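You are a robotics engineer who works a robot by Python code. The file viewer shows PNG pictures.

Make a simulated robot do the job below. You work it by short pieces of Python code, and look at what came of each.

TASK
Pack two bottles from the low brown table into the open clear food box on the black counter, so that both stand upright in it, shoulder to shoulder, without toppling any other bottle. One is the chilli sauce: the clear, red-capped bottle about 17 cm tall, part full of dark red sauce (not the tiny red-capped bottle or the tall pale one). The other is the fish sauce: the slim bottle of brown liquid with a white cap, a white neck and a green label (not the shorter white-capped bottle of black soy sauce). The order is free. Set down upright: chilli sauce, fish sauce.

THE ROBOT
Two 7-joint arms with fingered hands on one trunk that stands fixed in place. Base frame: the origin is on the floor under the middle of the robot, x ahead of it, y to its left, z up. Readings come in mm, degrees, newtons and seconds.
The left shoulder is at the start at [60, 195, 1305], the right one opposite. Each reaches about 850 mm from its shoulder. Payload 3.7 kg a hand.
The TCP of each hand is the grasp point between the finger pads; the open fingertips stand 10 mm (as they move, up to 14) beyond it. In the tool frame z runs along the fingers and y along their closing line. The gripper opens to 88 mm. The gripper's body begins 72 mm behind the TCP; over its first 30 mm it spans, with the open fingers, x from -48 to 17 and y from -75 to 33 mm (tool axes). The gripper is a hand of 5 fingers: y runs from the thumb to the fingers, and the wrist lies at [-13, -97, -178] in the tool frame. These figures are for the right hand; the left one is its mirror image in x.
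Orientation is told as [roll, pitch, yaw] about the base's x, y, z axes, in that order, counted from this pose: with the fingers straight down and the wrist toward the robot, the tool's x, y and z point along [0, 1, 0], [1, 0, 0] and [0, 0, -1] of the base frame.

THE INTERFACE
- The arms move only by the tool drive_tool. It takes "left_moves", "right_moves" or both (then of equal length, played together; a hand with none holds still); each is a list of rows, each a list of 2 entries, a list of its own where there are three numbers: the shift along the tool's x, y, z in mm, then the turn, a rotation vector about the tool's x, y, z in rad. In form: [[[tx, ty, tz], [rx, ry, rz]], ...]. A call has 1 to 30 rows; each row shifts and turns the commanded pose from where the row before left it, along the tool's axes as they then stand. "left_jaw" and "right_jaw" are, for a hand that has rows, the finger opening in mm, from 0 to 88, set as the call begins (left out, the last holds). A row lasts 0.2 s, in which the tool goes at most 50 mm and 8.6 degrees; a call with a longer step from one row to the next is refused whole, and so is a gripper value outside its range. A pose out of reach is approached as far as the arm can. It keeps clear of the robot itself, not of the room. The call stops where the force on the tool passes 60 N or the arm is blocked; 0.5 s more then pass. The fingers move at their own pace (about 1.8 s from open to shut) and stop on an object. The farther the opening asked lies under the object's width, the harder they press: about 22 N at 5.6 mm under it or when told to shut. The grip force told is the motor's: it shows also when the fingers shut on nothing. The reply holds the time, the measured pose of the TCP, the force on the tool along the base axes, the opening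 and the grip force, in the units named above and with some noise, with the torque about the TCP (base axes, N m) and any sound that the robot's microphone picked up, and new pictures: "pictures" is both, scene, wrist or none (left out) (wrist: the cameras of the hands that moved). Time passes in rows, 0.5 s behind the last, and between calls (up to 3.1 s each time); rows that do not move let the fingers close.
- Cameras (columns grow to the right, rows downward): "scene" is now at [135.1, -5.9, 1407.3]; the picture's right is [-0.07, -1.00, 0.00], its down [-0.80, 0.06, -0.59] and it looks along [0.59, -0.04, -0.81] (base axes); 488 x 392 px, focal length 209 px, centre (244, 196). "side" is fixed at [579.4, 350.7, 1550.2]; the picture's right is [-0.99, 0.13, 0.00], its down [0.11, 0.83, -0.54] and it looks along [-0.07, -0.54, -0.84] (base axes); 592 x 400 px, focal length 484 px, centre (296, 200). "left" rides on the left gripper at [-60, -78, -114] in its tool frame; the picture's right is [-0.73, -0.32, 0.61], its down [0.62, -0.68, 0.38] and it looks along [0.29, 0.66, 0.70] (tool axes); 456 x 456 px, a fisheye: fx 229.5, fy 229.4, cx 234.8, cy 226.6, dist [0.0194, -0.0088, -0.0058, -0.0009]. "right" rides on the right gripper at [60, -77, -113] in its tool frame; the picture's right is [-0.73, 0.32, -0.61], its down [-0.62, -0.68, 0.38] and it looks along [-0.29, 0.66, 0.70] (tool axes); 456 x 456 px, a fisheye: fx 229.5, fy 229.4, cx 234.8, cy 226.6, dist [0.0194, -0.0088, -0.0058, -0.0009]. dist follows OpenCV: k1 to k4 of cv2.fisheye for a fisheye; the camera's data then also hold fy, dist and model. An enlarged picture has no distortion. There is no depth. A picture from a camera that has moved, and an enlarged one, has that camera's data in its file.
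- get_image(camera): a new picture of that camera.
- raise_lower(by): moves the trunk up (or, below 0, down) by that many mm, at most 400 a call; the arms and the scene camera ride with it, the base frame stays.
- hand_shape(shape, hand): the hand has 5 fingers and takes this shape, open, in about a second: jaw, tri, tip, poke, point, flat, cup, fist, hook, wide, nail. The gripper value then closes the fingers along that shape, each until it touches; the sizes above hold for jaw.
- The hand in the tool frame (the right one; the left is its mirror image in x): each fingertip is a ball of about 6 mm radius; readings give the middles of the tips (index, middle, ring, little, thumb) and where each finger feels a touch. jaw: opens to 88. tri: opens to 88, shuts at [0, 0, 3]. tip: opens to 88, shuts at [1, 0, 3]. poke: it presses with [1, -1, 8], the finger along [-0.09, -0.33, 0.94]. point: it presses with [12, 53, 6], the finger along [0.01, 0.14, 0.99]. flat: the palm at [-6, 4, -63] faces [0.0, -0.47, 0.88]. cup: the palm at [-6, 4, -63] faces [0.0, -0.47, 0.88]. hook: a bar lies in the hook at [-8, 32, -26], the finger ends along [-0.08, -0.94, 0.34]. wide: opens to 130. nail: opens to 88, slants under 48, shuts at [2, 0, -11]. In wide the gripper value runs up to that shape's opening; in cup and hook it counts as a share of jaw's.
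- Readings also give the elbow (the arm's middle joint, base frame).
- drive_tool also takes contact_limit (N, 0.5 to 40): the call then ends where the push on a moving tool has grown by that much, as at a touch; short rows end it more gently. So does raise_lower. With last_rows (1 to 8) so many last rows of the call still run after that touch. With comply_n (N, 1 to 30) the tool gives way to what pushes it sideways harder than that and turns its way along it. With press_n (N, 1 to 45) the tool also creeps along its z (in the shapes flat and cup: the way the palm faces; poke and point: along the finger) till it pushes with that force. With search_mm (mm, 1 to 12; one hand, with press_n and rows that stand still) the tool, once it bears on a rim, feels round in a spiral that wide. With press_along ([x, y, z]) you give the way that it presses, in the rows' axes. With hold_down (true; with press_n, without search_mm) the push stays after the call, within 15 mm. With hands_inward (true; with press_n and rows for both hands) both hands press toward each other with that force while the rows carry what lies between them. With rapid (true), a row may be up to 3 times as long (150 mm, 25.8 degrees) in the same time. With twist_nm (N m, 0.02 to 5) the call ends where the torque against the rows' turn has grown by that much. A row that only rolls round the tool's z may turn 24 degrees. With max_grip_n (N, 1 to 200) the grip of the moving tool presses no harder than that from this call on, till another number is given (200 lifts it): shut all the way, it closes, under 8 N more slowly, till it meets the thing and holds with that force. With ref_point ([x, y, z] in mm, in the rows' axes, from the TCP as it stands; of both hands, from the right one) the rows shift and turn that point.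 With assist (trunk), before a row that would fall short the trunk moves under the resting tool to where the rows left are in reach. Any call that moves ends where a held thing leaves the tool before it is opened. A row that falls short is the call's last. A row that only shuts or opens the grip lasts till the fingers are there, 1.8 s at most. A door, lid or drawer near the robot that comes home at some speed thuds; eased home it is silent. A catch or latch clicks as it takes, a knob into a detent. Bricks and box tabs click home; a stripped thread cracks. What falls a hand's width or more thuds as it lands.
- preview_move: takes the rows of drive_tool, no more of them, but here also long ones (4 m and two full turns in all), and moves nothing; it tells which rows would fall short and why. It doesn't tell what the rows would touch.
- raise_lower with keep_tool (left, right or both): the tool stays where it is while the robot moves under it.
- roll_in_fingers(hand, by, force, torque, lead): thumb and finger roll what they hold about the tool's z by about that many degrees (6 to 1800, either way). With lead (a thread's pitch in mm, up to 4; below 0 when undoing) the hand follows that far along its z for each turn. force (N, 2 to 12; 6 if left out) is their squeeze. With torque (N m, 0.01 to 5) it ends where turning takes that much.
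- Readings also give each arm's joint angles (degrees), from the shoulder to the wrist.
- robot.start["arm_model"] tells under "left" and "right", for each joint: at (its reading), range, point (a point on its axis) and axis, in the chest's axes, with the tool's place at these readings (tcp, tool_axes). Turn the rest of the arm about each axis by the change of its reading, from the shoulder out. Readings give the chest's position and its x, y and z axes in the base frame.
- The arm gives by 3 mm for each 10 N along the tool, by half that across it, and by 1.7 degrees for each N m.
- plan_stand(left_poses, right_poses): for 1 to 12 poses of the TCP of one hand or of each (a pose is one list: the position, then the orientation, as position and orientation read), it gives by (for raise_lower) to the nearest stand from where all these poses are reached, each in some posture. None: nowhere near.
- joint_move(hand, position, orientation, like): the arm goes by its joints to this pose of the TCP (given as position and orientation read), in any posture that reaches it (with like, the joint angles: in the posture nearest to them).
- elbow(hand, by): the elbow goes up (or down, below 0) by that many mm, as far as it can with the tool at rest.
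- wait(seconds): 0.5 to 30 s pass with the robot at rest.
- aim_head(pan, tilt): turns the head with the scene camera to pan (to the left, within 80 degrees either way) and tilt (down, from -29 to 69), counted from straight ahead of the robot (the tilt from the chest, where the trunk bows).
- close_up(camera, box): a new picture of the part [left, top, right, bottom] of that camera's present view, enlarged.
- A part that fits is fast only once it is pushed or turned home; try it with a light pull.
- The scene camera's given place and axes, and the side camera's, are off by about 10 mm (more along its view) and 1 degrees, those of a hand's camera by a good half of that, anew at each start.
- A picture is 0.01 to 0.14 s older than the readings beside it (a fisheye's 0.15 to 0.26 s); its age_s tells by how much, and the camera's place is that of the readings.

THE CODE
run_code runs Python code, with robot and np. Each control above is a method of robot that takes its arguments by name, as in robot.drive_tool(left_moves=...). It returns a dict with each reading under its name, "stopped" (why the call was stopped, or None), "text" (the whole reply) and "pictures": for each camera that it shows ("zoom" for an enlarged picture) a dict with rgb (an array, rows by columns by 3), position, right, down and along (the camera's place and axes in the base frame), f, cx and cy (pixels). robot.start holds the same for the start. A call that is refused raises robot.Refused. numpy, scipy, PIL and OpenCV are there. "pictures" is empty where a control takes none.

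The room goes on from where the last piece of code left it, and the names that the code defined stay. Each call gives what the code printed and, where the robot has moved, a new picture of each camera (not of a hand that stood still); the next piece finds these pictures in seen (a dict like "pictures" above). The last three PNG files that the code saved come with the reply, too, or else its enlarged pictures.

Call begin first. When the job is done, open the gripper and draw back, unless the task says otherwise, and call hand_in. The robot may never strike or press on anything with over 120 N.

Request:
begin()

```text
The code runs in /workdir/runs/start0.
t: 0.0
left_position: [527.6, 122.7, 1005.9]
left_orientation: [0.0, -0.1, 0.0]
left_wrist_force: [0.4, 0.0, -0.2]
left_torque: [0.0, 0.02, -0.03]
left_gripper_width: 87.5
left_grip_force: 0.1
left_shape: jaw
left_fingertips: [[-4.9, 48.5, 2.2], [8.7, 49.6, 3.7], [23.1, 50.5, -0.3], [36.1, 48.0, -16.3], [-0.5, -50.7, 1.5]]
left_joint angles: [28.0, 22.4, -29.4, 115.5, 13.5, -94.3, 35.2]
left_elbow: [221.4, 307.3, 1034.5]
right_position: [500.0, -326.4, 989.9]
right_orientation: [0.0, 0.0, 0.0]
right_wrist_force: [0.7, -0.2, -0.5]
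right_torque: [-0.01, 0.0, -0.03]
right_gripper_width: 87.6
right_grip_force: 0.1
right_shape: jaw
right_fingertips: [[5.3, 48.8, 2.6], [-9.2, 50.0, 3.0], [-22.8, 50.2, 0.4], [-36.1, 47.6, -16.8], [-0.2, -50.1, 1.1]]
right_joint angles: [12.6, 55.2, -14.5, 114.6, -140.2, 69.8, -149.8]
right_elbow: [123.2, -463.6, 1116.0]
trunk travel left (down, up): [-321.0, 94.0]
chest position: [40.1, 0.4, 1306.0]
chest axes: [[0.9994, -0.0002, -0.035], [0.0002, 1.0, 0.0], [0.035, 0.0, 0.9994]]
head pan, tilt: [-4.1, 53.7]
at 0 s; pictures: scene, right, left, side
```

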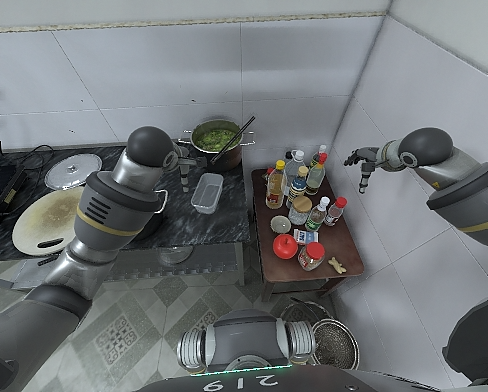

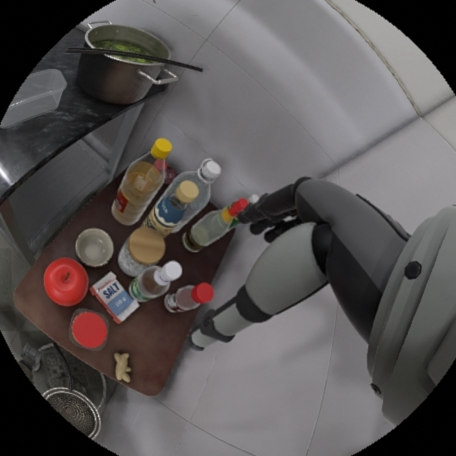

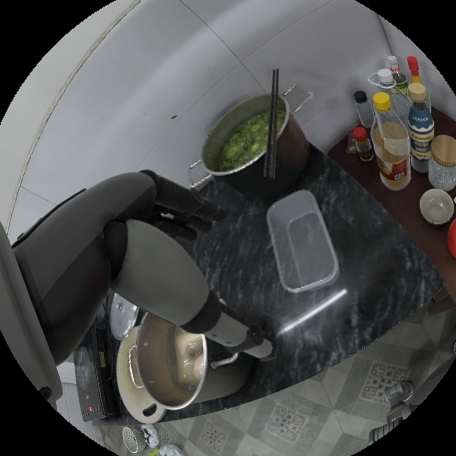

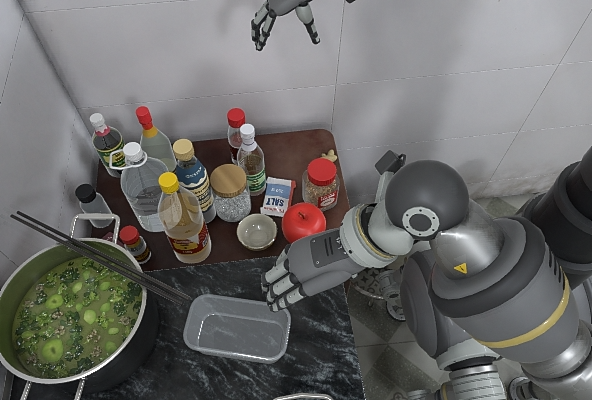

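```python
import json
from PIL import Image
print(robot.start.keys())
print(robot.start["arm_model"])
for k,v in robot.start["pictures"].items():
    print(k,{a:b for a,b in v.items() if a!='rgb'})
Z={}
def cu(name,cam,box):
    r=robot.close_up(camera=cam,box=box)
    p=r["pictures"]["zoom"]
    Z[name]=p
    Image.fromarray(p["rgb"]).save(name+".png")
    print(name,p["rgb"].shape,{a:b for a,b in p.items() if a!='rgb'})
    return p
cu("s1","scene",[240,135,370,290])
cu("d1","side",[70,90,350,280])
cu("r1","right",[60,130,270,350])
```

```text
dict_keys(['stopped', 'text', 't', 'left_position', 'left_orientation', 'left_wrist_force', 'left_torque', 'left_gripper_width', 'left_grip_force', 'left_shape', 'left_fingertips', 'left_joint angles', 'left_elbow', 'right_position', 'right_orientation', 'right_wrist_force', 'right_torque', 'right_gripper_width', 'right_grip_force', 'right_shape', 'right_fingertips', 'right_joint angles', 'right_elbow', 'trunk travel left (down, up)', 'chest position', 'chest axes', 'head pan, tilt', 'pictures', 'arm_model'])
{'left': {'at': [28.03, 22.43, -29.44, 115.54, 13.5, -94.32, 35.17], 'range': [[-66.0, 170.0], [-23.0, 147.0], [-147.0, 147.0], [2.0, 144.0], [-164.0, 164.0], [-115.0, 115.0], [-172.0, 172.0]], 'point': [[20.0, 125.0, 0.0], [20.0, 195.0, 0.0], [63.4, 233.1, -81.5], [190.3, 308.4, -264.2], [270.7, 256.3, -227.0], [393.1, 136.3, -107.6], [427.7, 136.3, -150.3]], 'axis': [[0.0, -1.0, 0.0], [0.8827, 0.0, 0.4699], [-0.4343, -0.3816, 0.8159], [-0.2778, -0.8049, -0.5243], [-0.5859, 0.5745, -0.5716], [-0.4478, -0.8173, -0.3625], [-0.6294, 0.0002, 0.7771]], 'slides': [False, False, False, False, False, False, False], 'tcp': [496.1, 123.7, -281.9], 'tool_axes': [[0.0002, 1.0, -0.0001], [0.9994, -0.0002, 0.0349], [0.0349, -0.0001, -0.9994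]]}, 'right': {'at': [12.6, 55.22, -14.47, 114.63, -140.16, 69.79, -149.81], 'range': [[-66.0, 170.0], [-23.0, 147.0], [-147.0, 147.0], [2.0, 144.0], [-164.0, 164.0], [-115.0, 115.0], [-172.0, 172.0]], 'point': [[20.0, -125.0, 0.0], [20.0, -195.0, 0.0], [32.4, -277.0, -55.6], [91.1, -464.1, -184.9], [190.2, -438.3, -176.2], [367.3, -339.7, -125.6], [401.9, -339.7, -168.4]], 'axis': [[0.0, -1.0, 0.0], [-0.9759, 0.0, -0.2182], [0.1245, -0.8214, -0.5567], [0.0704, -0.5523, 0.8307], [0.8478, 0.4719, 0.2419], [-0.3907, 0.8643, -0.3166], [0.6293, -0.0002, -0.7772]], 'slides': [False, False, False, False, False, False, False], 'tcp': [470.4, -327.2, -300.0], 'tool_axes': [[0.0001, 1.0, -0.0002], [0.9994, -0.0001, 0.0349], [0.0349, -0.0002, -0.9994]]}}
scene {'position': array([ 135.1,   -5.9, 1407.3]), 'right': array([-0.0712, -0.9975,  0.    ]), 'down': array([-0.8044,  0.0574, -0.5913]), 'along': array([ 0.5898, -0.0421, -0.8064]), 'f': 208.9, 'cx': 244.0, 'cy': 196.0, 'age_s': 0.044}
right {'position': array([ 423.6, -268. , 1103.5]), 'right': array([ 0.3222, -0.7252,  0.6084]), 'down': array([-0.6808, -0.6241, -0.3834]), 'along': array([ 0.6578, -0.2907, -0.6948]), 'f': 229.5, 'cx': 234.8, 'cy': 226.6, 'fy': 229.4, 'dist': array([ 0.0194, -0.0088, -0.0058, -0.0009]), 'model': 'fisheye', 'age_s': 0.167}
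left {'position': array([ 449. ,   62.9, 1120.1]), 'right': array([-0.3222, -0.7258, -0.6079]), 'down': array([-0.6816,  0.6234, -0.3832]), 'along': array([ 0.657 ,  0.2909, -0.6955]), 'f': 229.5, 'cx': 234.8, 'cy': 226.6, 'fy': 229.4, 'dist': array([ 0.0194, -0.0088, -0.0058, -0.0009]), 'model': 'fisheye', 'age_s': 0.171}
side {'position': array([ 579.4,  350.7, 1550.2]), 'right': array([-0.9915,  0.1305,  0.    ]), 'down': array([ 0.1097,  0.8333, -0.5418]), 'along': array([-0.0707, -0.5372, -0.8405]), 'f': 484.5, 'cx': 296.0, 'cy': 200.0, 'age_s': 0.046}
s1 (392, 488, 3) {'position': array([ 135.1,   -5.9, 1407.3]), 'right': array([-0.0712, -0.9975,  0.    ]), 'down': array([-0.8044,  0.0574, -0.5913]), 'along': array([ 0.5898, -0.0421, -0.8064]), 'f': 528.2, 'cx': 89.7, 'cy': 154.3, 'age_s': 0.044}
d1 (400, 592, 3) {'position': array([ 579.4,  350.7, 1550.2]), 'right': array([-0.9915,  0.1305,  0.    ]), 'down': array([ 0.1097,  0.8333, -0.5418]), 'along': array([-0.0707, -0.5372, -0.8405]), 'f': 1020.0, 'cx': 477.1, 'cy': 231.6, 'age_s': 0.046}
r1 (456, 456, 3) {'position': array([ 423.6, -268. , 1103.5]), 'right': array([ 0.3222, -0.7252,  0.6084]), 'down': array([-0.6808, -0.6241, -0.3834]), 'along': array([ 0.6578, -0.2907, -0.6948]), 'f': 341.3, 'cx': 384.4, 'cy': 193.4, 'age_s': 0.167}
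at 0 s; pictures: s1.png, d1.png, r1.png
```

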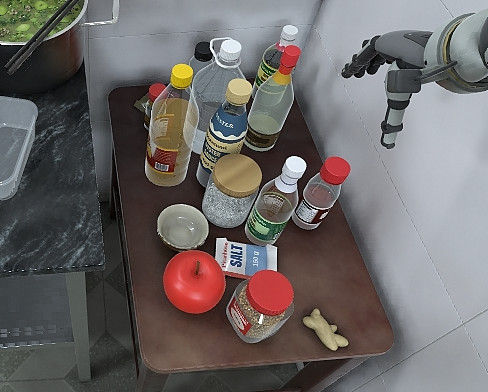

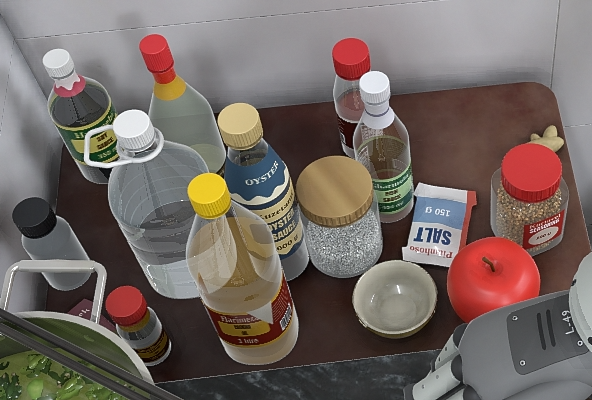

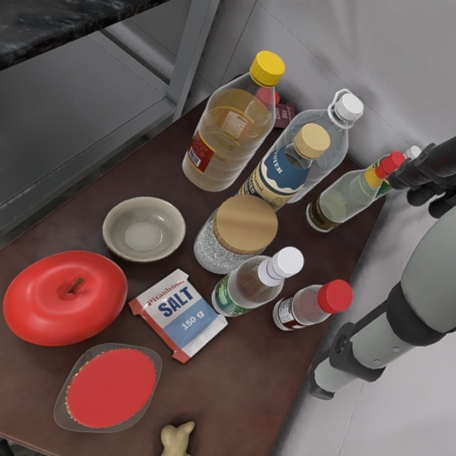

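```python
def up(name,s=2):
    im=Image.fromarray(Z[name]["rgb"]); im.resize((im.width*s,im.height*s),Image.LANCZOS).save(name+".png")
cu("s2","scene",[290,185,360,240]);up("s2")
cu("d2","side",[195,100,315,205]);up("d2")
cu("r2","right",[120,240,225,335]);up("r2")
```

```text
s2 (392, 488, 3) {'position': array([ 135.1,   -5.9, 1407.3]), 'right': array([-0.0712, -0.9975,  0.    ]), 'down': array([-0.8044,  0.0574, -0.5913]), 'along': array([ 0.5898, -0.0421, -0.8064]), 'f': 1456.0, 'cx': -320.7, 'cy': 81.0, 'age_s': 0.044}
d2 (400, 592, 3) {'position': array([ 579.4,  350.7, 1550.2]), 'right': array([-0.9915,  0.1305,  0.    ]), 'down': array([ 0.1097,  0.8333, -0.5418]), 'along': array([-0.0707, -0.5372, -0.8405]), 'f': 1845.8, 'cx': 452.2, 'cy': 381.0, 'age_s': 0.046}
r2 (456, 456, 3) {'position': array([ 423.6, -268. , 1103.5]), 'right': array([ 0.3222, -0.7252,  0.6084]), 'down': array([-0.6808, -0.6241, -0.3834]), 'along': array([ 0.6578, -0.2907, -0.6948]), 'f': 830.5, 'cx': 491.4, 'cy': -28.8, 'age_s': 0.167}
at 0 s; pictures: s2.png, d2.png, r2.png
```

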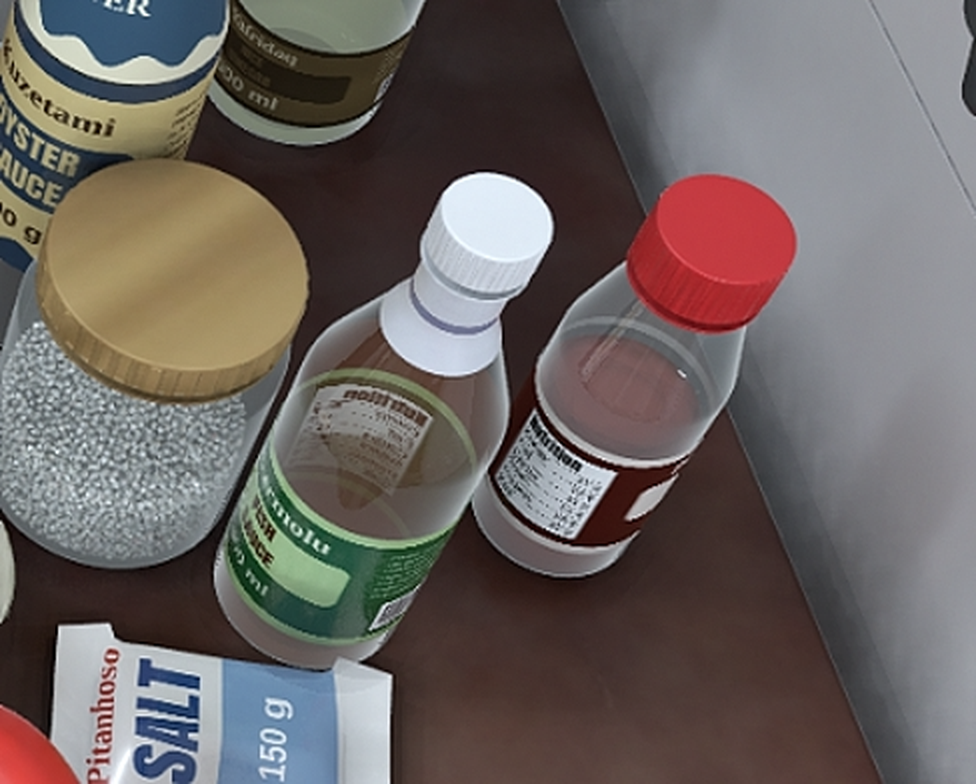

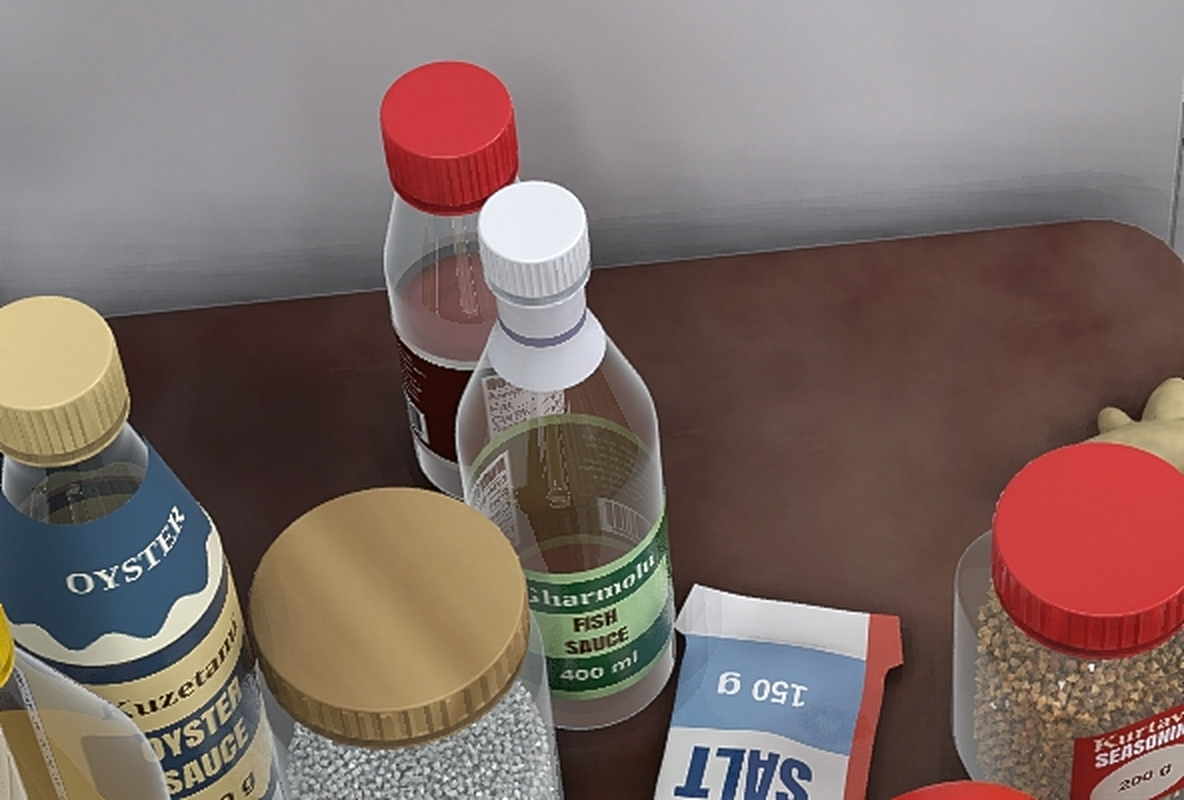

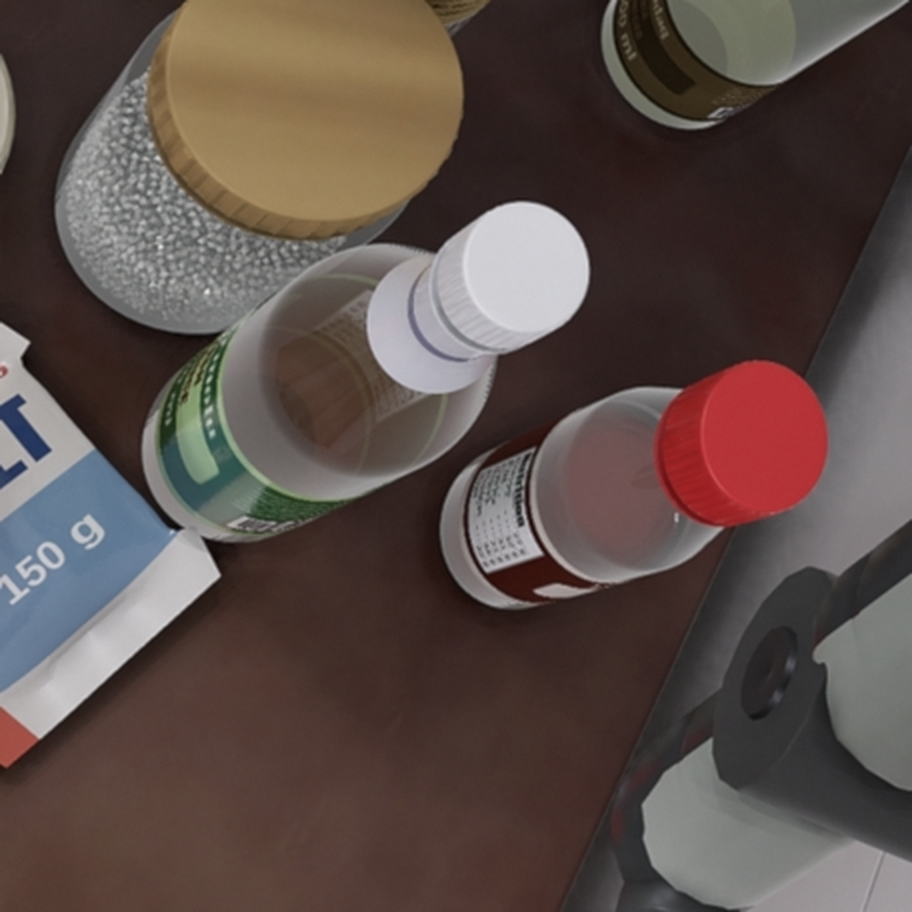

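```python
cu("s3","scene",[170,160,250,225]);up("s3")
cu("d3","side",[165,275,315,380]);up("d3")
cu("l3","left",[240,175,365,305]);up("l3")
```

```text
s3 (392, 488, 3) {'position': array([ 135.1,   -5.9, 1407.3]), 'right': array([-0.0712, -0.9975,  0.    ]), 'down': array([-0.8044,  0.0574, -0.5913]), 'along': array([ 0.5898, -0.0421, -0.8064]), 'f': 1259.6, 'cx': 449.0, 'cy': 217.1, 'age_s': 0.044}
d3 (400, 592, 3) {'position': array([ 579.4,  350.7, 1550.2]), 'right': array([-0.9915,  0.1305,  0.    ]), 'down': array([ 0.1097,  0.8333, -0.5418]), 'along': array([-0.0707, -0.5372, -0.8405]), 'f': 1845.8, 'cx': 509.3, 'cy': -285.7, 'age_s': 0.046}
l3 (456, 456, 3) {'position': array([ 449. ,   62.9, 1120.1]), 'right': array([-0.3222, -0.7258, -0.6079]), 'down': array([-0.6816,  0.6234, -0.3832]), 'along': array([ 0.657 ,  0.2909, -0.6955]), 'f': 696.5, 'cx': -10.8, 'cy': 177.9, 'age_s': 0.171}
at 0 s; pictures: s3.png, d3.png, l3.png
```

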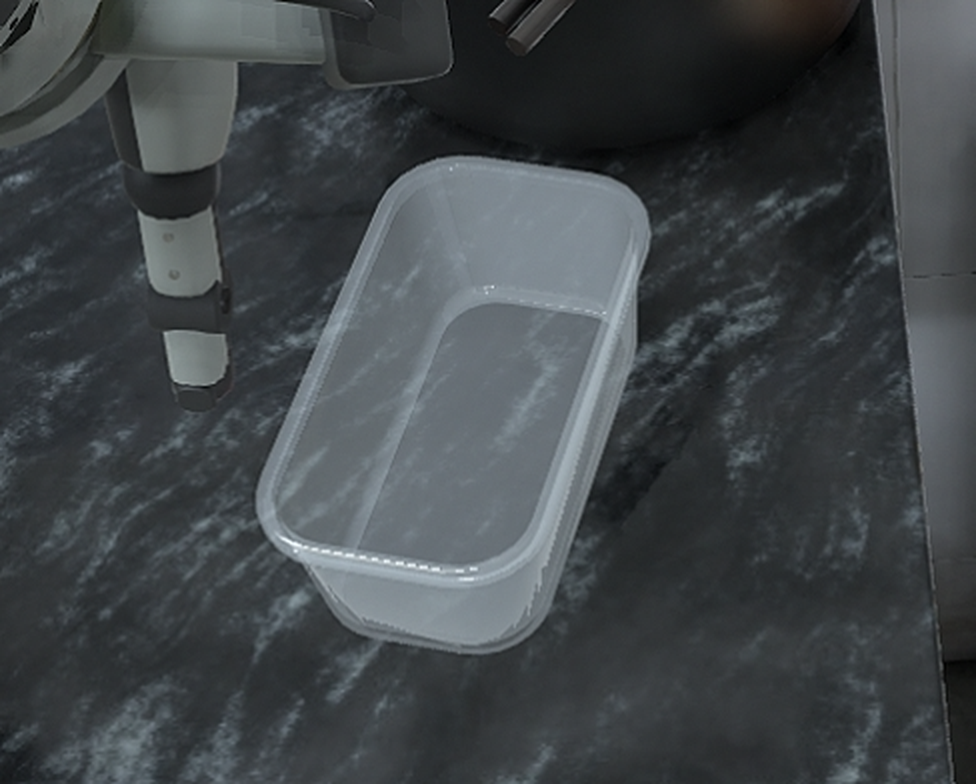

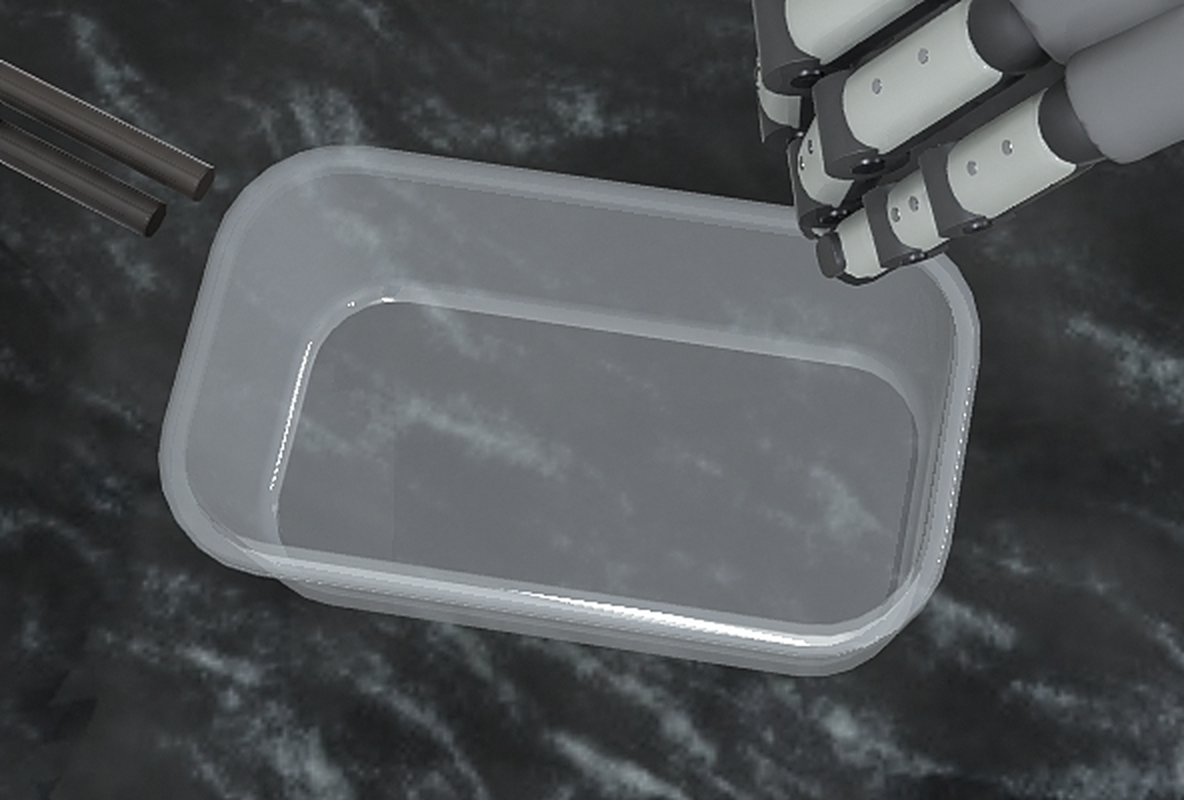

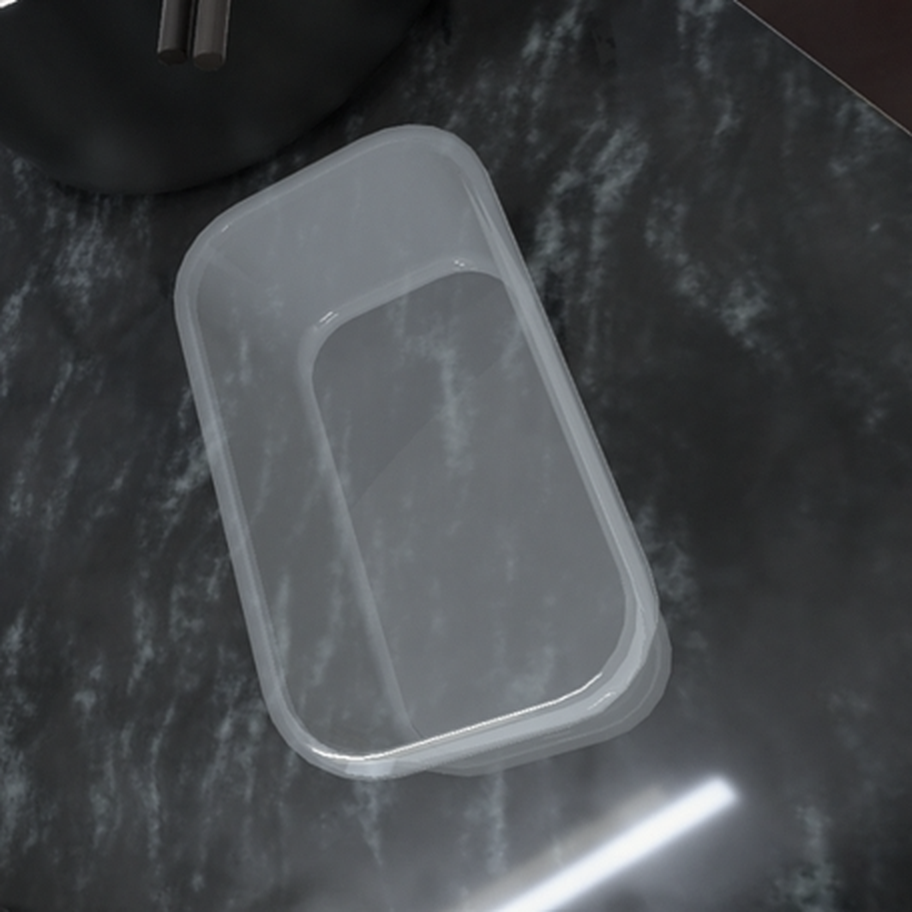

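```python
import cv2
def ray(p,u,v):
    if p.get('model')=='fisheye':
        K=np.array([[p['f'],0,p['cx']],[0,p['fy'],p['cy']],[0,0,1.]])
        x,y=cv2.fisheye.undistortPoints(np.array([[[u,v]]],float),K,np.array(p['dist'],float))[0,0]
    else:
        x=(u-p['cx'])/p['f'];y=(v-p['cy'])/p['f']
    d=x*np.array(p['right'])+y*np.array(p['down'])+np.array(p['along'])
    return np.array(p['position'],float),d/np.linalg.norm(d)
def tri(*rs):
    A=np.zeros((3,3));b=np.zeros(3)
    for o,d in rs:
        M=np.eye(3)-np.outer(d,d);A+=M;b+=M@o
    X=np.linalg.solve(A,b)
    return X.round(1),[round(float(np.linalg.norm(np.cross(X-o,d))),1) for o,d in rs]
def onz(r,z):
    o,d=r;return (o+d*(z-o[2])/d[2]).round(1)
def R_(n,u,v,s=2): return ray(Z[n],u/s,v/s)
def proj(p,X):
    q=np.array(X,float)-p['position']
    c=np.array([q@p['right'],q@p['down'],q@p['along']])
    if p.get('model')=='fisheye':
        r=np.hypot(c[0],c[1]);th=np.arctan2(r,c[2]);k=p['dist']
        td=th*(1+k[0]*th**2+k[1]*th**4+k[2]*th**6+k[3]*th**8)
        return np.array([p['f']*td*c[0]/r+p['cx'],p['fy']*td*c[1]/r+p['cy']])
    return np.array([p['f']*c[0]/c[2]+p['cx'],p['f']*c[1]/c[2]+p['cy']])
print('chilli',tri(R_('s2',727,229),R_('d2',447,108),R_('r2',762,437)))
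print('fish',tri(R_('s2',495,218),R_('d2',533,222),R_('r2',526,266)))
print('jar',tri(R_('s2',178,263),R_('d2',388,597),R_('r2',314,85)))
for n,a,b,c in [('oyster',(239,87),(239,120),(314,138)),('oil',(182,71),(208,189),(269,65)),('water',(231,47),(132,126),(350,105)),('pale',(292,51),(153,45),(397,158)),('soy',(290,31),(57,58),(414,152)),('season',(270,290),(532,168),(111,387))]:
    print(n,tri(R_('s1',*a,1),R_('d1',*b,1),R_('r1',*c,1)))
print('chop',tri(R_('s3',518,45),R_('d3',204,183),R_('l3',208,60)))
print('chop',tri(R_('s3',499,20),R_('d3',154,220),R_('l3',172,55)))
# box rim corners (mid of the arcs)
print('far-right',tri(R_('s3',635,192),R_('d3',262,175),R_('l3',455,135)))
print('far-left',tri(R_('s3',417,165),R_('d3',185,533),R_('l3',185,255)))
print('near-left',tri(R_('s3',268,540),R_('d3',900,625),R_('l3',310,763)))
print('near-right',tri(R_('s3',515,572),R_('d3',965,280),R_('l3',640,675)))
print('floor far-left',tri(R_('s3',462,310),R_('l3',322,345)))
print('floor far-right',tri(R_('d3',340,315),R_('l3',488,271)))
```

```text
chilli (array([ 613.7, -451.7,  689.3]), [6.7, 6.8, 6.8])
fish (array([ 589.2, -356. ,  741.8]), [8.0, 6.6, 6.6])
jar (array([ 643.1, -299.5,  646.2]), [8.4, 7.8, 7.0])
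oyster (array([ 720. , -290. ,  781.9]), [7.5, 7.4, 5.3])
oil (array([ 743.4, -197.6,  802. ]), [7.6, 7.7, 4.9])
water (array([ 823.4, -301.8,  774.6]), [8.2, 7.8, 5.9])
pale (array([ 808.6, -406.8,  772.6]), [8.8, 8.0, 6.9])
soy (array([ 929.3, -458.9,  711.5]), [8.9, 9.8, 7.6])
season (array([ 427.1, -295.4,  647.5]), [7.6, 7.5, 6.7])
chop (array([699.1,  71.5, 868.3]), [12.5, 4.7, 10.6])
chop (array([708.6,  77.6, 869.2]), [12.0, 4.2, 10.3])
far-right (array([701.2,  38.9, 788.7]), [7.3, 5.1, 4.7])
far-left (array([717.7, 115.2, 796. ]), [11.8, 3.4, 11.2])
near-left (array([573.4, 154.9, 791.6]), [11.5, 7.4, 12.3])
near-right (array([553.6,  81.8, 786.6]), [6.7, 5.3, 9.3])
floor far-left (array([845.9, 135.7, 546.4]), [0.1, 0.1])
floor far-right (array([691.4,  55.5, 750. ]), [2.8, 2.8])
at 0 s; pictures: none, as the robot has not moved
```

```python
S0=robot.start["pictures"]
for k in ['scene','side','right']:
    im=Image.fromarray(S0[k]["rgb"]); im.resize((im.width*2,im.height*2),Image.LANCZOS).save(k+"0.png")
print('table edge', [onz(R_('s1',*a,1),520) for a in [(392,335),(340,200),(143,360),(108,95)]])
print('table edge', [onz(R_('d1',*a,1),520) for a in [(535,82),(300,96)]])
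print('table edge', [onz(R_('r2',*a,2),520) for a in [(910,150),(560,900)]])
```

```text
table edge [array([ 376. , -527.8,  520. ]), array([ 638.4, -533.4,  520. ]), array([ 365.6, -109. ,  520. ]), array([ 947.6, -105.5,  520. ])]
table edge [array([ 385.7, -531.9,  520. ]), array([ 695.9, -548.3,  520. ])]
table edge [array([ 847.2, -523.5,  520. ]), array([ 523.5, -521.9,  520. ])]
at 0 s; pictures: scene0.png, side0.png, right0.png
```

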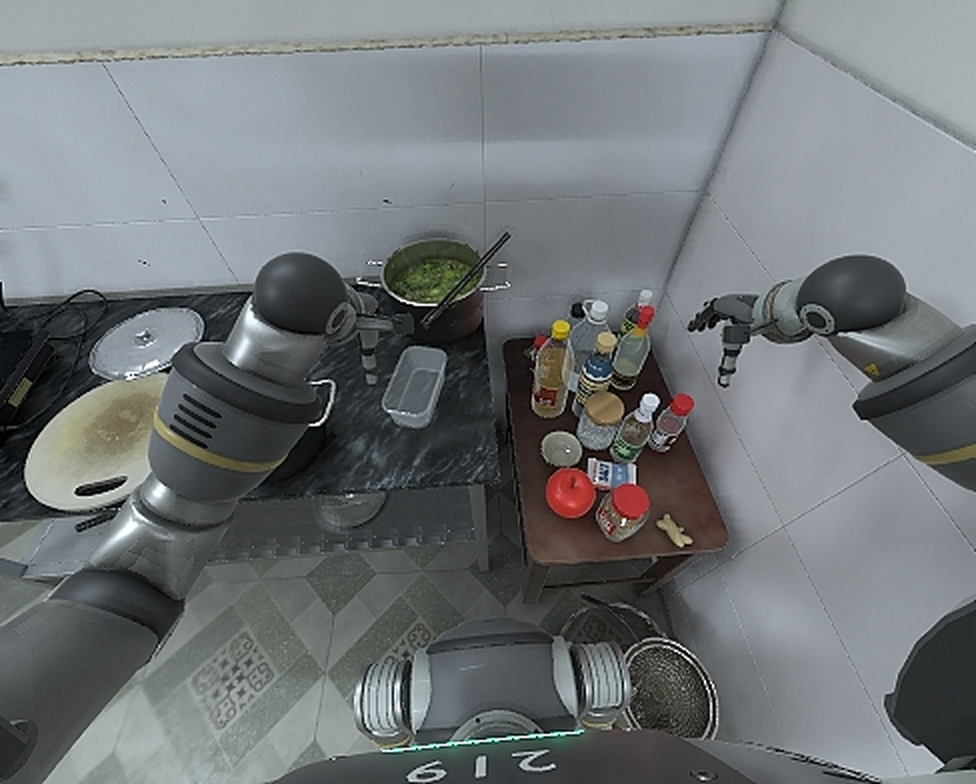

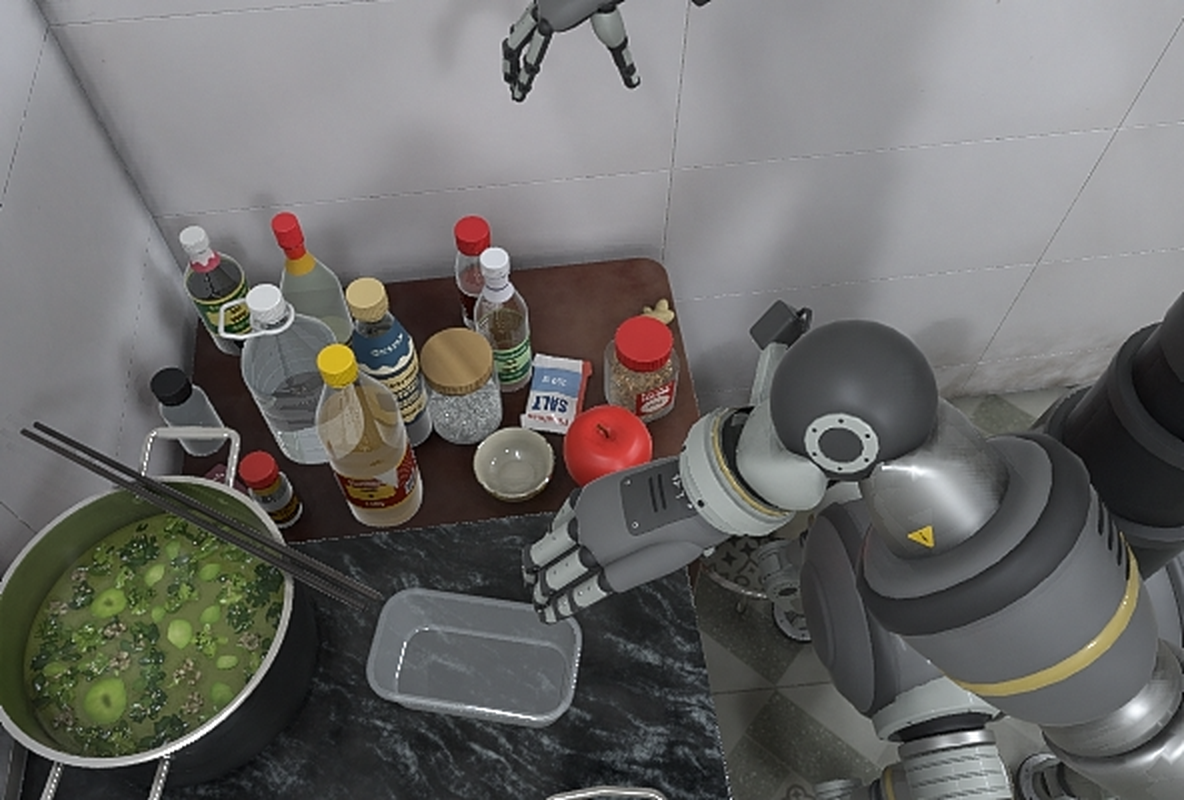

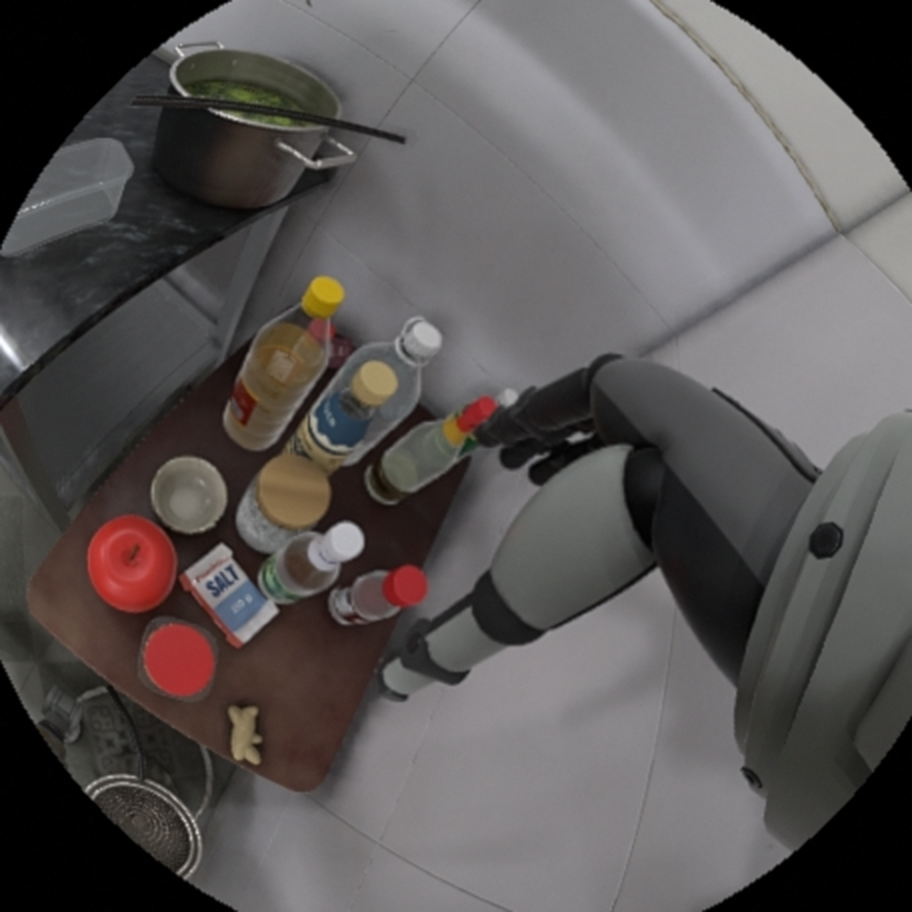

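```python
def RS(k,u,v): return ray(S0[k],u/2,v/2)
print(tri(RS('scene',783,525),RS('side',671,169)))
print(tri(RS('scene',708,191),RS('side',48,25),RS('right',676,334)))
print(tri(RS('scene',775,30),RS('right',842,234)))
print(tri(RS('scene',903,455),RS('side',671,169)))
def ony(r,y):
    o,d=r;return (o+d*(y-o[1])/d[1]).round(1)
for y in (-550,-575,-600):
    print(y,ony(RS('scene',783,525),y),ony(RS('scene',903,455),y),ony(RS('side',671,169),y),ony(RS('side',1120,127),y))
for yaw in (0,-20,20,-40):
  print(yaw,robot.plan_stand(right_poses=[[614,-452,678,0,0,yaw],[614,-452,800,0,0,yaw]])['text'])
  print(yaw,robot.plan_stand(right_poses=[[636,98,900,0,0,yaw],[636,98,1050,0,0,yaw]])['text'])
```

```text
(array([ 353.3, -565.5,  647.6]), [3.0, 3.0])
(array([1003.6, -546.7,  936.2]), [11.5, 7.0, 8.1])
(array([ 974.4, -530.2, 1207.5]), [2.3, 2.3])
(array([ 371. , -517.5,  832.8]), [96.5, 96.5])
-550 [ 346.9 -550.   664.1] [ 346.4 -550.   931.6] [ 358.7 -550.   666.7] [-245.5 -550.   666.2]
-575 [ 356.6 -575.   629.9] [ 356.1 -575.   909.7] [ 352.6 -575.   642.2] [-268.4 -575.   641.7]
-600 [ 366.4 -600.   595.8] [ 365.8 -600.   887.8] [ 346.5 -600.   617.7] [-291.3 -600.   617.1]
0 by: -200.0
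0 by: -100.0
-20 by: -200.0
-20 by: -200.0
20 by: -200.0
20 by: -100.0
-40 by: -200.0
-40 by: -200.0
at 0 s; pictures: scene, side
```

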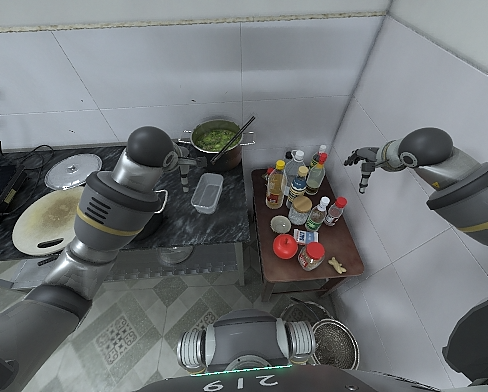

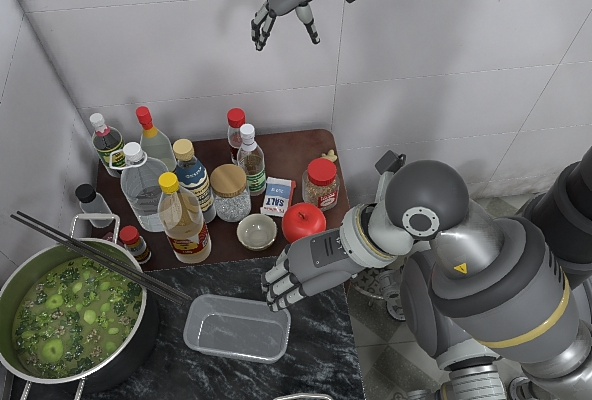

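```python
from scipy.spatial.transform import Rotation as Rot
R0=np.array([[0,1,0],[1,0,0],[0,0,-1.]]).T
def Rm(rpy): return Rot.from_euler('xyz',rpy,degrees=True).as_matrix()@R0
ST=dict(robot.start)
def upd(r):
    for k,v in r.items():
        if k!='pictures': ST[k]=v
    return r
def rows_to(hand,pos,rpy,step=25,astep=5,p0=None,r0=None):
    p0=np.array(ST[hand+'_position'] if p0 is None else p0,float);Ra=Rm(ST[hand+'_orientation'] if r0 is None else r0)
    Rb=Rm(rpy);d=np.array(pos,float)-p0
    rv=Rot.from_matrix(Ra.T@Rb).as_rotvec()
    n=max(1,int(np.ceil(np.linalg.norm(d)/step)),int(np.ceil(np.degrees(np.linalg.norm(rv))/astep)))
    rows=[];R=Ra
    for i in range(n):
        rows.append([list(map(float,R.T@d/n)),list(map(float,rv/n))])
        R=R@Rot.from_rotvec(rv/n).as_matrix()
    return rows
def brief(r,hand='right'):
    print('t',r.get('t'),'stop',r['stopped'],'|',{k.replace(hand+'_',''):(np.round(r[k],2).tolist() if not isinstance(r[k],str) else r[k]) for k in r if k.startswith(hand) and any(s in k for s in ['position','orientation','force','torque','width','elbow','joint'])})
def goto(hand,pos,rpy,step=25,astep=5,**kw):
    rows=rows_to(hand,pos,rpy,step,astep)
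    for i in range(0,len(rows),30):
        r=upd(robot.drive_tool(**{hand+'_moves':rows[i:i+30]},**kw))
        if r['stopped']: break
    brief(r,hand)
    return r
print(robot.preview_move(left_moves=rows_to('left',[430,330,1170],[0,0,0]))['text'])
```

```text
every row is in reach
left fingertips at the last pose, as now bent (base frame): [[478.0, 326.0, 1169.0], [479.0, 340.0, 1168.0], [479.0, 354.0, 1171.0], [477.0, 367.0, 1187.0], [379.0, 331.0, 1170.0]]
at 0 s; pictures: scene, side
```

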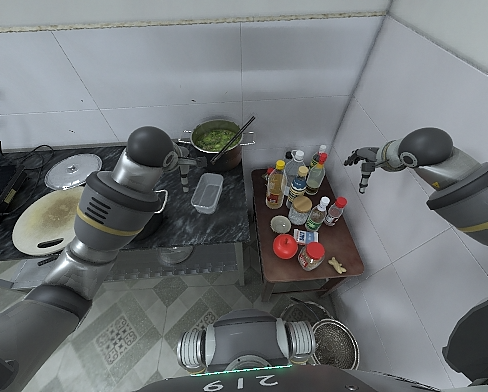

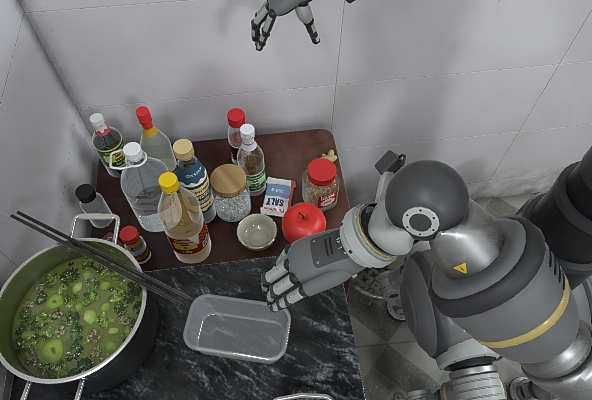

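```python
r=goto('left',[440,340,1150],[0,0,0],step=30)
print(r['text'])
```

```text
t 2.5 stop None | {'position': [438.2, 342.9, 1150.2], 'orientation': [-0.1, -0.1, -0.1], 'wrist_force': [-0.6, 0.2, -0.7], 'torque': [0.01, 0.0, 0.02], 'gripper_width': 87.5, 'grip_force': 0.1, 'joint angles': [16.0, 54.4, 11.6, 130.4, 55.6, -99.8, 26.4], 'elbow': [134.2, 470.2, 1129.5], "left joints allow a turn about the tool's z of": [210.0, -50.0]}
t: 2.5
left_position: [438.2, 342.9, 1150.2]
left_orientation: [-0.1, -0.1, -0.1]
left_wrist_force: [-0.6, 0.2, -0.7]
left_torque: [0.01, 0.0, 0.02]
left_gripper_width: 87.5
left_grip_force: 0.1
left_shape: jaw
left_fingertips: [[-4.9, 48.5, 2.2], [8.7, 49.6, 3.7], [23.1, 50.5, -0.3], [36.1, 48.0, -16.3], [-0.5, -50.7, 1.5]]
left_joint angles: [16.0, 54.4, 11.6, 130.4, 55.6, -99.8, 26.4]
left_elbow: [134.2, 470.2, 1129.5]
right_position: [500.0, -326.4, 989.8]
right_orientation: [0.0, 0.0, 0.0]
right_wrist_force: [-0.5, 0.9, -0.7]
right_torque: [0.01, -0.01, 0.0]
right_gripper_width: 87.6
right_grip_force: 0.0
right_shape: jaw
right_fingertips: [[5.3, 48.8, 2.6], [-9.2, 50.0, 3.0], [-22.8, 50.2, 0.4], [-36.1, 47.6, -16.8], [-0.2, -50.1, 1.1]]
right_joint angles: [12.6, 55.3, -14.5, 114.6, -140.1, 69.8, -149.8]
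right_elbow: [123.2, -463.6, 1116.0]
left joints allow a turn about the tool's z of: [210.0, -50.0]
trunk travel left (down, up): [-321.0, 94.0]
chest position: [40.2, 0.3, 1305.9]
chest axes: [[0.9994, 0.0, -0.0351], [0.0, 1.0, 0.0001], [0.0351, -0.0001, 0.9994]]
head pan, tilt: [-4.1, 53.7]
at 2 s; pictures: scene, left, side
```

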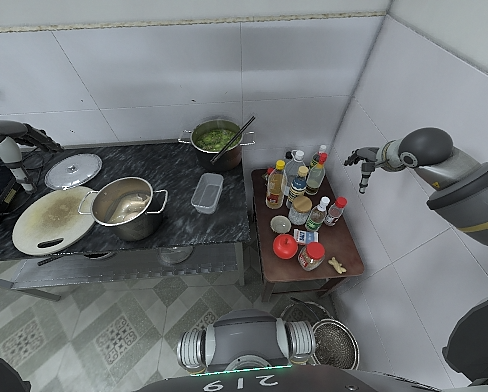

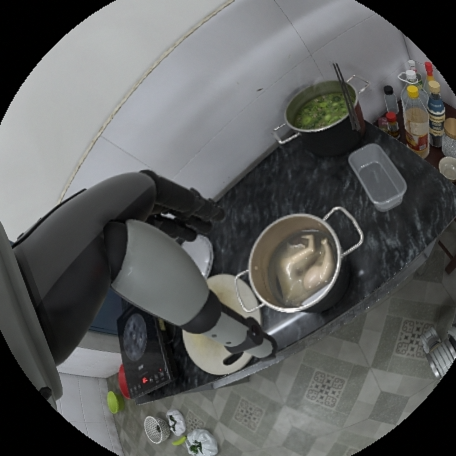

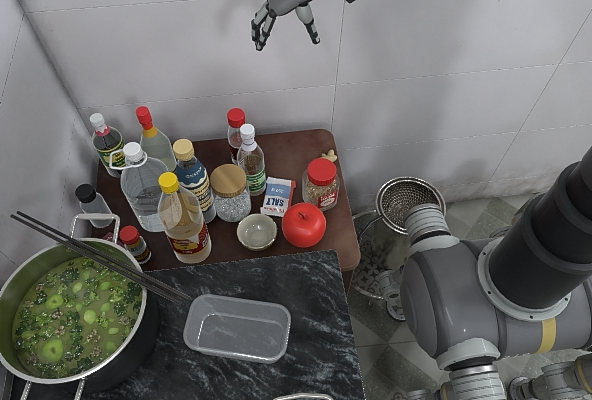

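```python
from scipy.optimize import least_squares
AM=robot.start['arm_model']
def fk(hand,q,cp=None,ca=None):
    m=AM[hand];cp=np.array(ST['chest position'] if cp is None else cp,float);C=np.array(ST['chest axes'] if ca is None else ca,float).T
    R=np.eye(3);t=np.zeros(3);pts=[]
    for i in range(7):
        p=np.array(m['point'][i]);a=np.array(m['axis'][i]);a=a/np.linalg.norm(a)
        pts.append(cp+C@(R@p+t))
        Ri=Rot.from_rotvec(a*np.radians(q[i]-m['at'][i])).as_matrix()
        t=R@(p-Ri@p)+t;R=R@Ri
    return cp+C@(R@np.array(m['tcp'])+t),C@R@np.array(m['tool_axes']).T,np.array(pts)
print(fk('left',ST['left_joint angles']))
def ik(hand,pos,rpy,q0,cp=None,ca=None,fix=None):
    Rb=Rm(rpy);rg=np.array(AM[hand]['range'])
    def f(q):
        p,R,_=fk(hand,q,cp,ca)
        e=[*(p-pos),*(Rot.from_matrix(R@Rb.T).as_rotvec()*300),*((q-q0)*0.002)]
        if fix is not None:e.append((q[2]-fix)*2)
        return e
    s=least_squares(f,np.clip(q0,rg[:,0]+1,rg[:,1]-1),bounds=(rg[:,0],rg[:,1]))
    return s.x,np.linalg.norm(s.fun[:6])
q0=np.array(ST['right_joint angles'])
for pos,dz in [([614,-452,680],-200),([614,-452,850],-200),([589,-356,730],-200),([560,-200,1040],-100),([636,98,950],-100),([636,98,1040],-100)]:
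    cp=np.array(ST['chest position'])+[0,0,dz]
    print(pos)
    for fx in (-60,-40,-20,0,20,40):
        q,e=ik('right',np.array(pos),[0,0,0],q0,cp,fix=fx)
        print('  ',q.round(0),round(e,1),fk('right',q,cp)[2][3].round(0))
```

```text
(array([ 437.07000157,  342.77240282, 1150.92803824]), array([[ 0.00130862,  1.00002382, -0.0011911 ],
       [ 0.99999792, -0.0013176 , -0.0015696 ],
       [-0.00157803, -0.00118905, -1.00002344]]), array([[  60.188     ,  125.3       , 1305.2105    ],
       [  60.188     ,  195.3       , 1305.2175    ],
       [  74.25680895,  276.51604323, 1248.79459757],
       [ 134.34018023,  469.47473773, 1129.16844183],
       [ 214.54287256,  447.21773771, 1189.45859338],
       [ 340.44153127,  355.74015664, 1328.81684101],
       [ 373.47701511,  355.64043307, 1284.8942423 ]]))
[614, -452, 680]
   [  48.   54.  -61.   62. -114.   34. -172.] 6.1 [ 224. -450.  965.]
   [  38.   51.  -43.   65. -124.   41. -172.] 15.2 [ 210. -441.  937.]
   [  30.   47.  -28.   69. -134.   46. -172.] 27.9 [ 197. -428.  909.]
   [  25.   42.  -17.   73. -142.   51. -172.] 42.2 [ 185. -413.  885.]
   [  22.   39.   -9.   77. -147.   54. -172.] 55.9 [ 177. -399.  868.]
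   [  19.   35.   -4.   79. -151.   57. -172.] 68.5 [ 170. -386.  854.]
[614, -452, 850]
   [  62.   65.  -60.   78. -109.   53. -168.] 0.0 [ 209. -486. 1036.]
   [  50.   61.  -40.   78. -116.   60. -172.] 0.0 [ 210. -475. 1002.]
   [  41.   55.  -23.   81. -126.   67. -172.] 12.6 [ 207. -461.  966.]
   [  34.   50.  -12.   86. -133.   72. -172.] 28.1 [ 202. -446.  936.]
   [  30.   46.   -4.   89. -138.   76. -172.] 42.9 [ 197. -433.  915.]
   [  27.   43.    1.   92. -140.   78. -172.] 56.4 [ 191. -423.  900.]
[589, -356, 730]
   [  47.   59.  -60.   87. -131.   46. -146.] 0.0 [ 208. -466.  978.]
   [  35.   53.  -40.   87. -135.   53. -155.] 0.0 [ 196. -450.  937.]
   [  26.   43.  -20.   87. -142.   62. -166.] 0.0 [ 187. -414.  887.]
   [  22.   34.   -8.   89. -149.   68. -172.] 10.3 [ 182. -378.  854.]
   [  19.   31.   -3.   92. -153.   70. -172.] 25.7 [ 175. -364.  841.]
   [  18.   28.    1.   94. -155.   71. -172.] 39.0 [ 169. -352.  831.]
[560, -200, 1040]
   [  70.   52.  -60.  113. -128.   84. -127.] 0.0 [ 274. -442. 1135.]
   [  56.   44.  -40.  113. -136.   94. -136.] 0.0 [ 277. -413. 1075.]
   [  45.   29.  -20.  113. -150.  106. -151.] 0.0 [ 282. -345. 1006.]
   [  41.   14.   -6.  113. -164.  112. -168.] 7.1 [ 285. -270.  970.]
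   [  40.   11.   -1.  114. -164.  113. -172.] 22.1 [ 283. -260.  965.]
   [  39.   10.    1.  115. -164.  113. -172.] 31.8 [ 281. -255.  962.]
[636, 98, 950]
   [  64.   -2.  -60.   70. -159.   85. -124.] 0.0 [ 361. -159. 1065.]
   [  61.   -4.  -51.   69. -164.   86. -132.] 13.0 [ 352. -146. 1049.]
   [  59.   -6.  -45.   68. -164.   86. -137.] 30.7 [ 349. -142. 1046.]
   [  58.   -6.  -40.   67. -164.   86. -141.] 48.4 [ 347. -138. 1043.]
   [  58.   -7.  -34.   66. -164.   86. -146.] 66.2 [ 344. -135. 1040.]
   [  57.   -8.  -29.   65. -164.   85. -151.] 84.4 [ 342. -132. 1037.]
[636, 98, 1040]
   [  75.   -1.  -60.   71. -150.   92. -124.] 0.0 [ 382. -161. 1120.]
   [  67.   -7.  -45.   71. -164.   96. -135.] 5.8 [ 366. -133. 1086.]
   [  66.   -8.  -41.   70. -164.   96. -138.] 22.4 [ 365. -129. 1084.]
   [  66.   -9.  -37.   69. -164.   96. -142.] 38.9 [ 364. -126. 1083.]
   [  65.  -10.  -32.   68. -164.   96. -146.] 55.5 [ 363. -124. 1082.]
   [  65.  -10.  -28.   67. -164.   96. -149.] 72.2 [ 362. -121. 1081.]
at 2 s; pictures: none, as the robot has not moved
```

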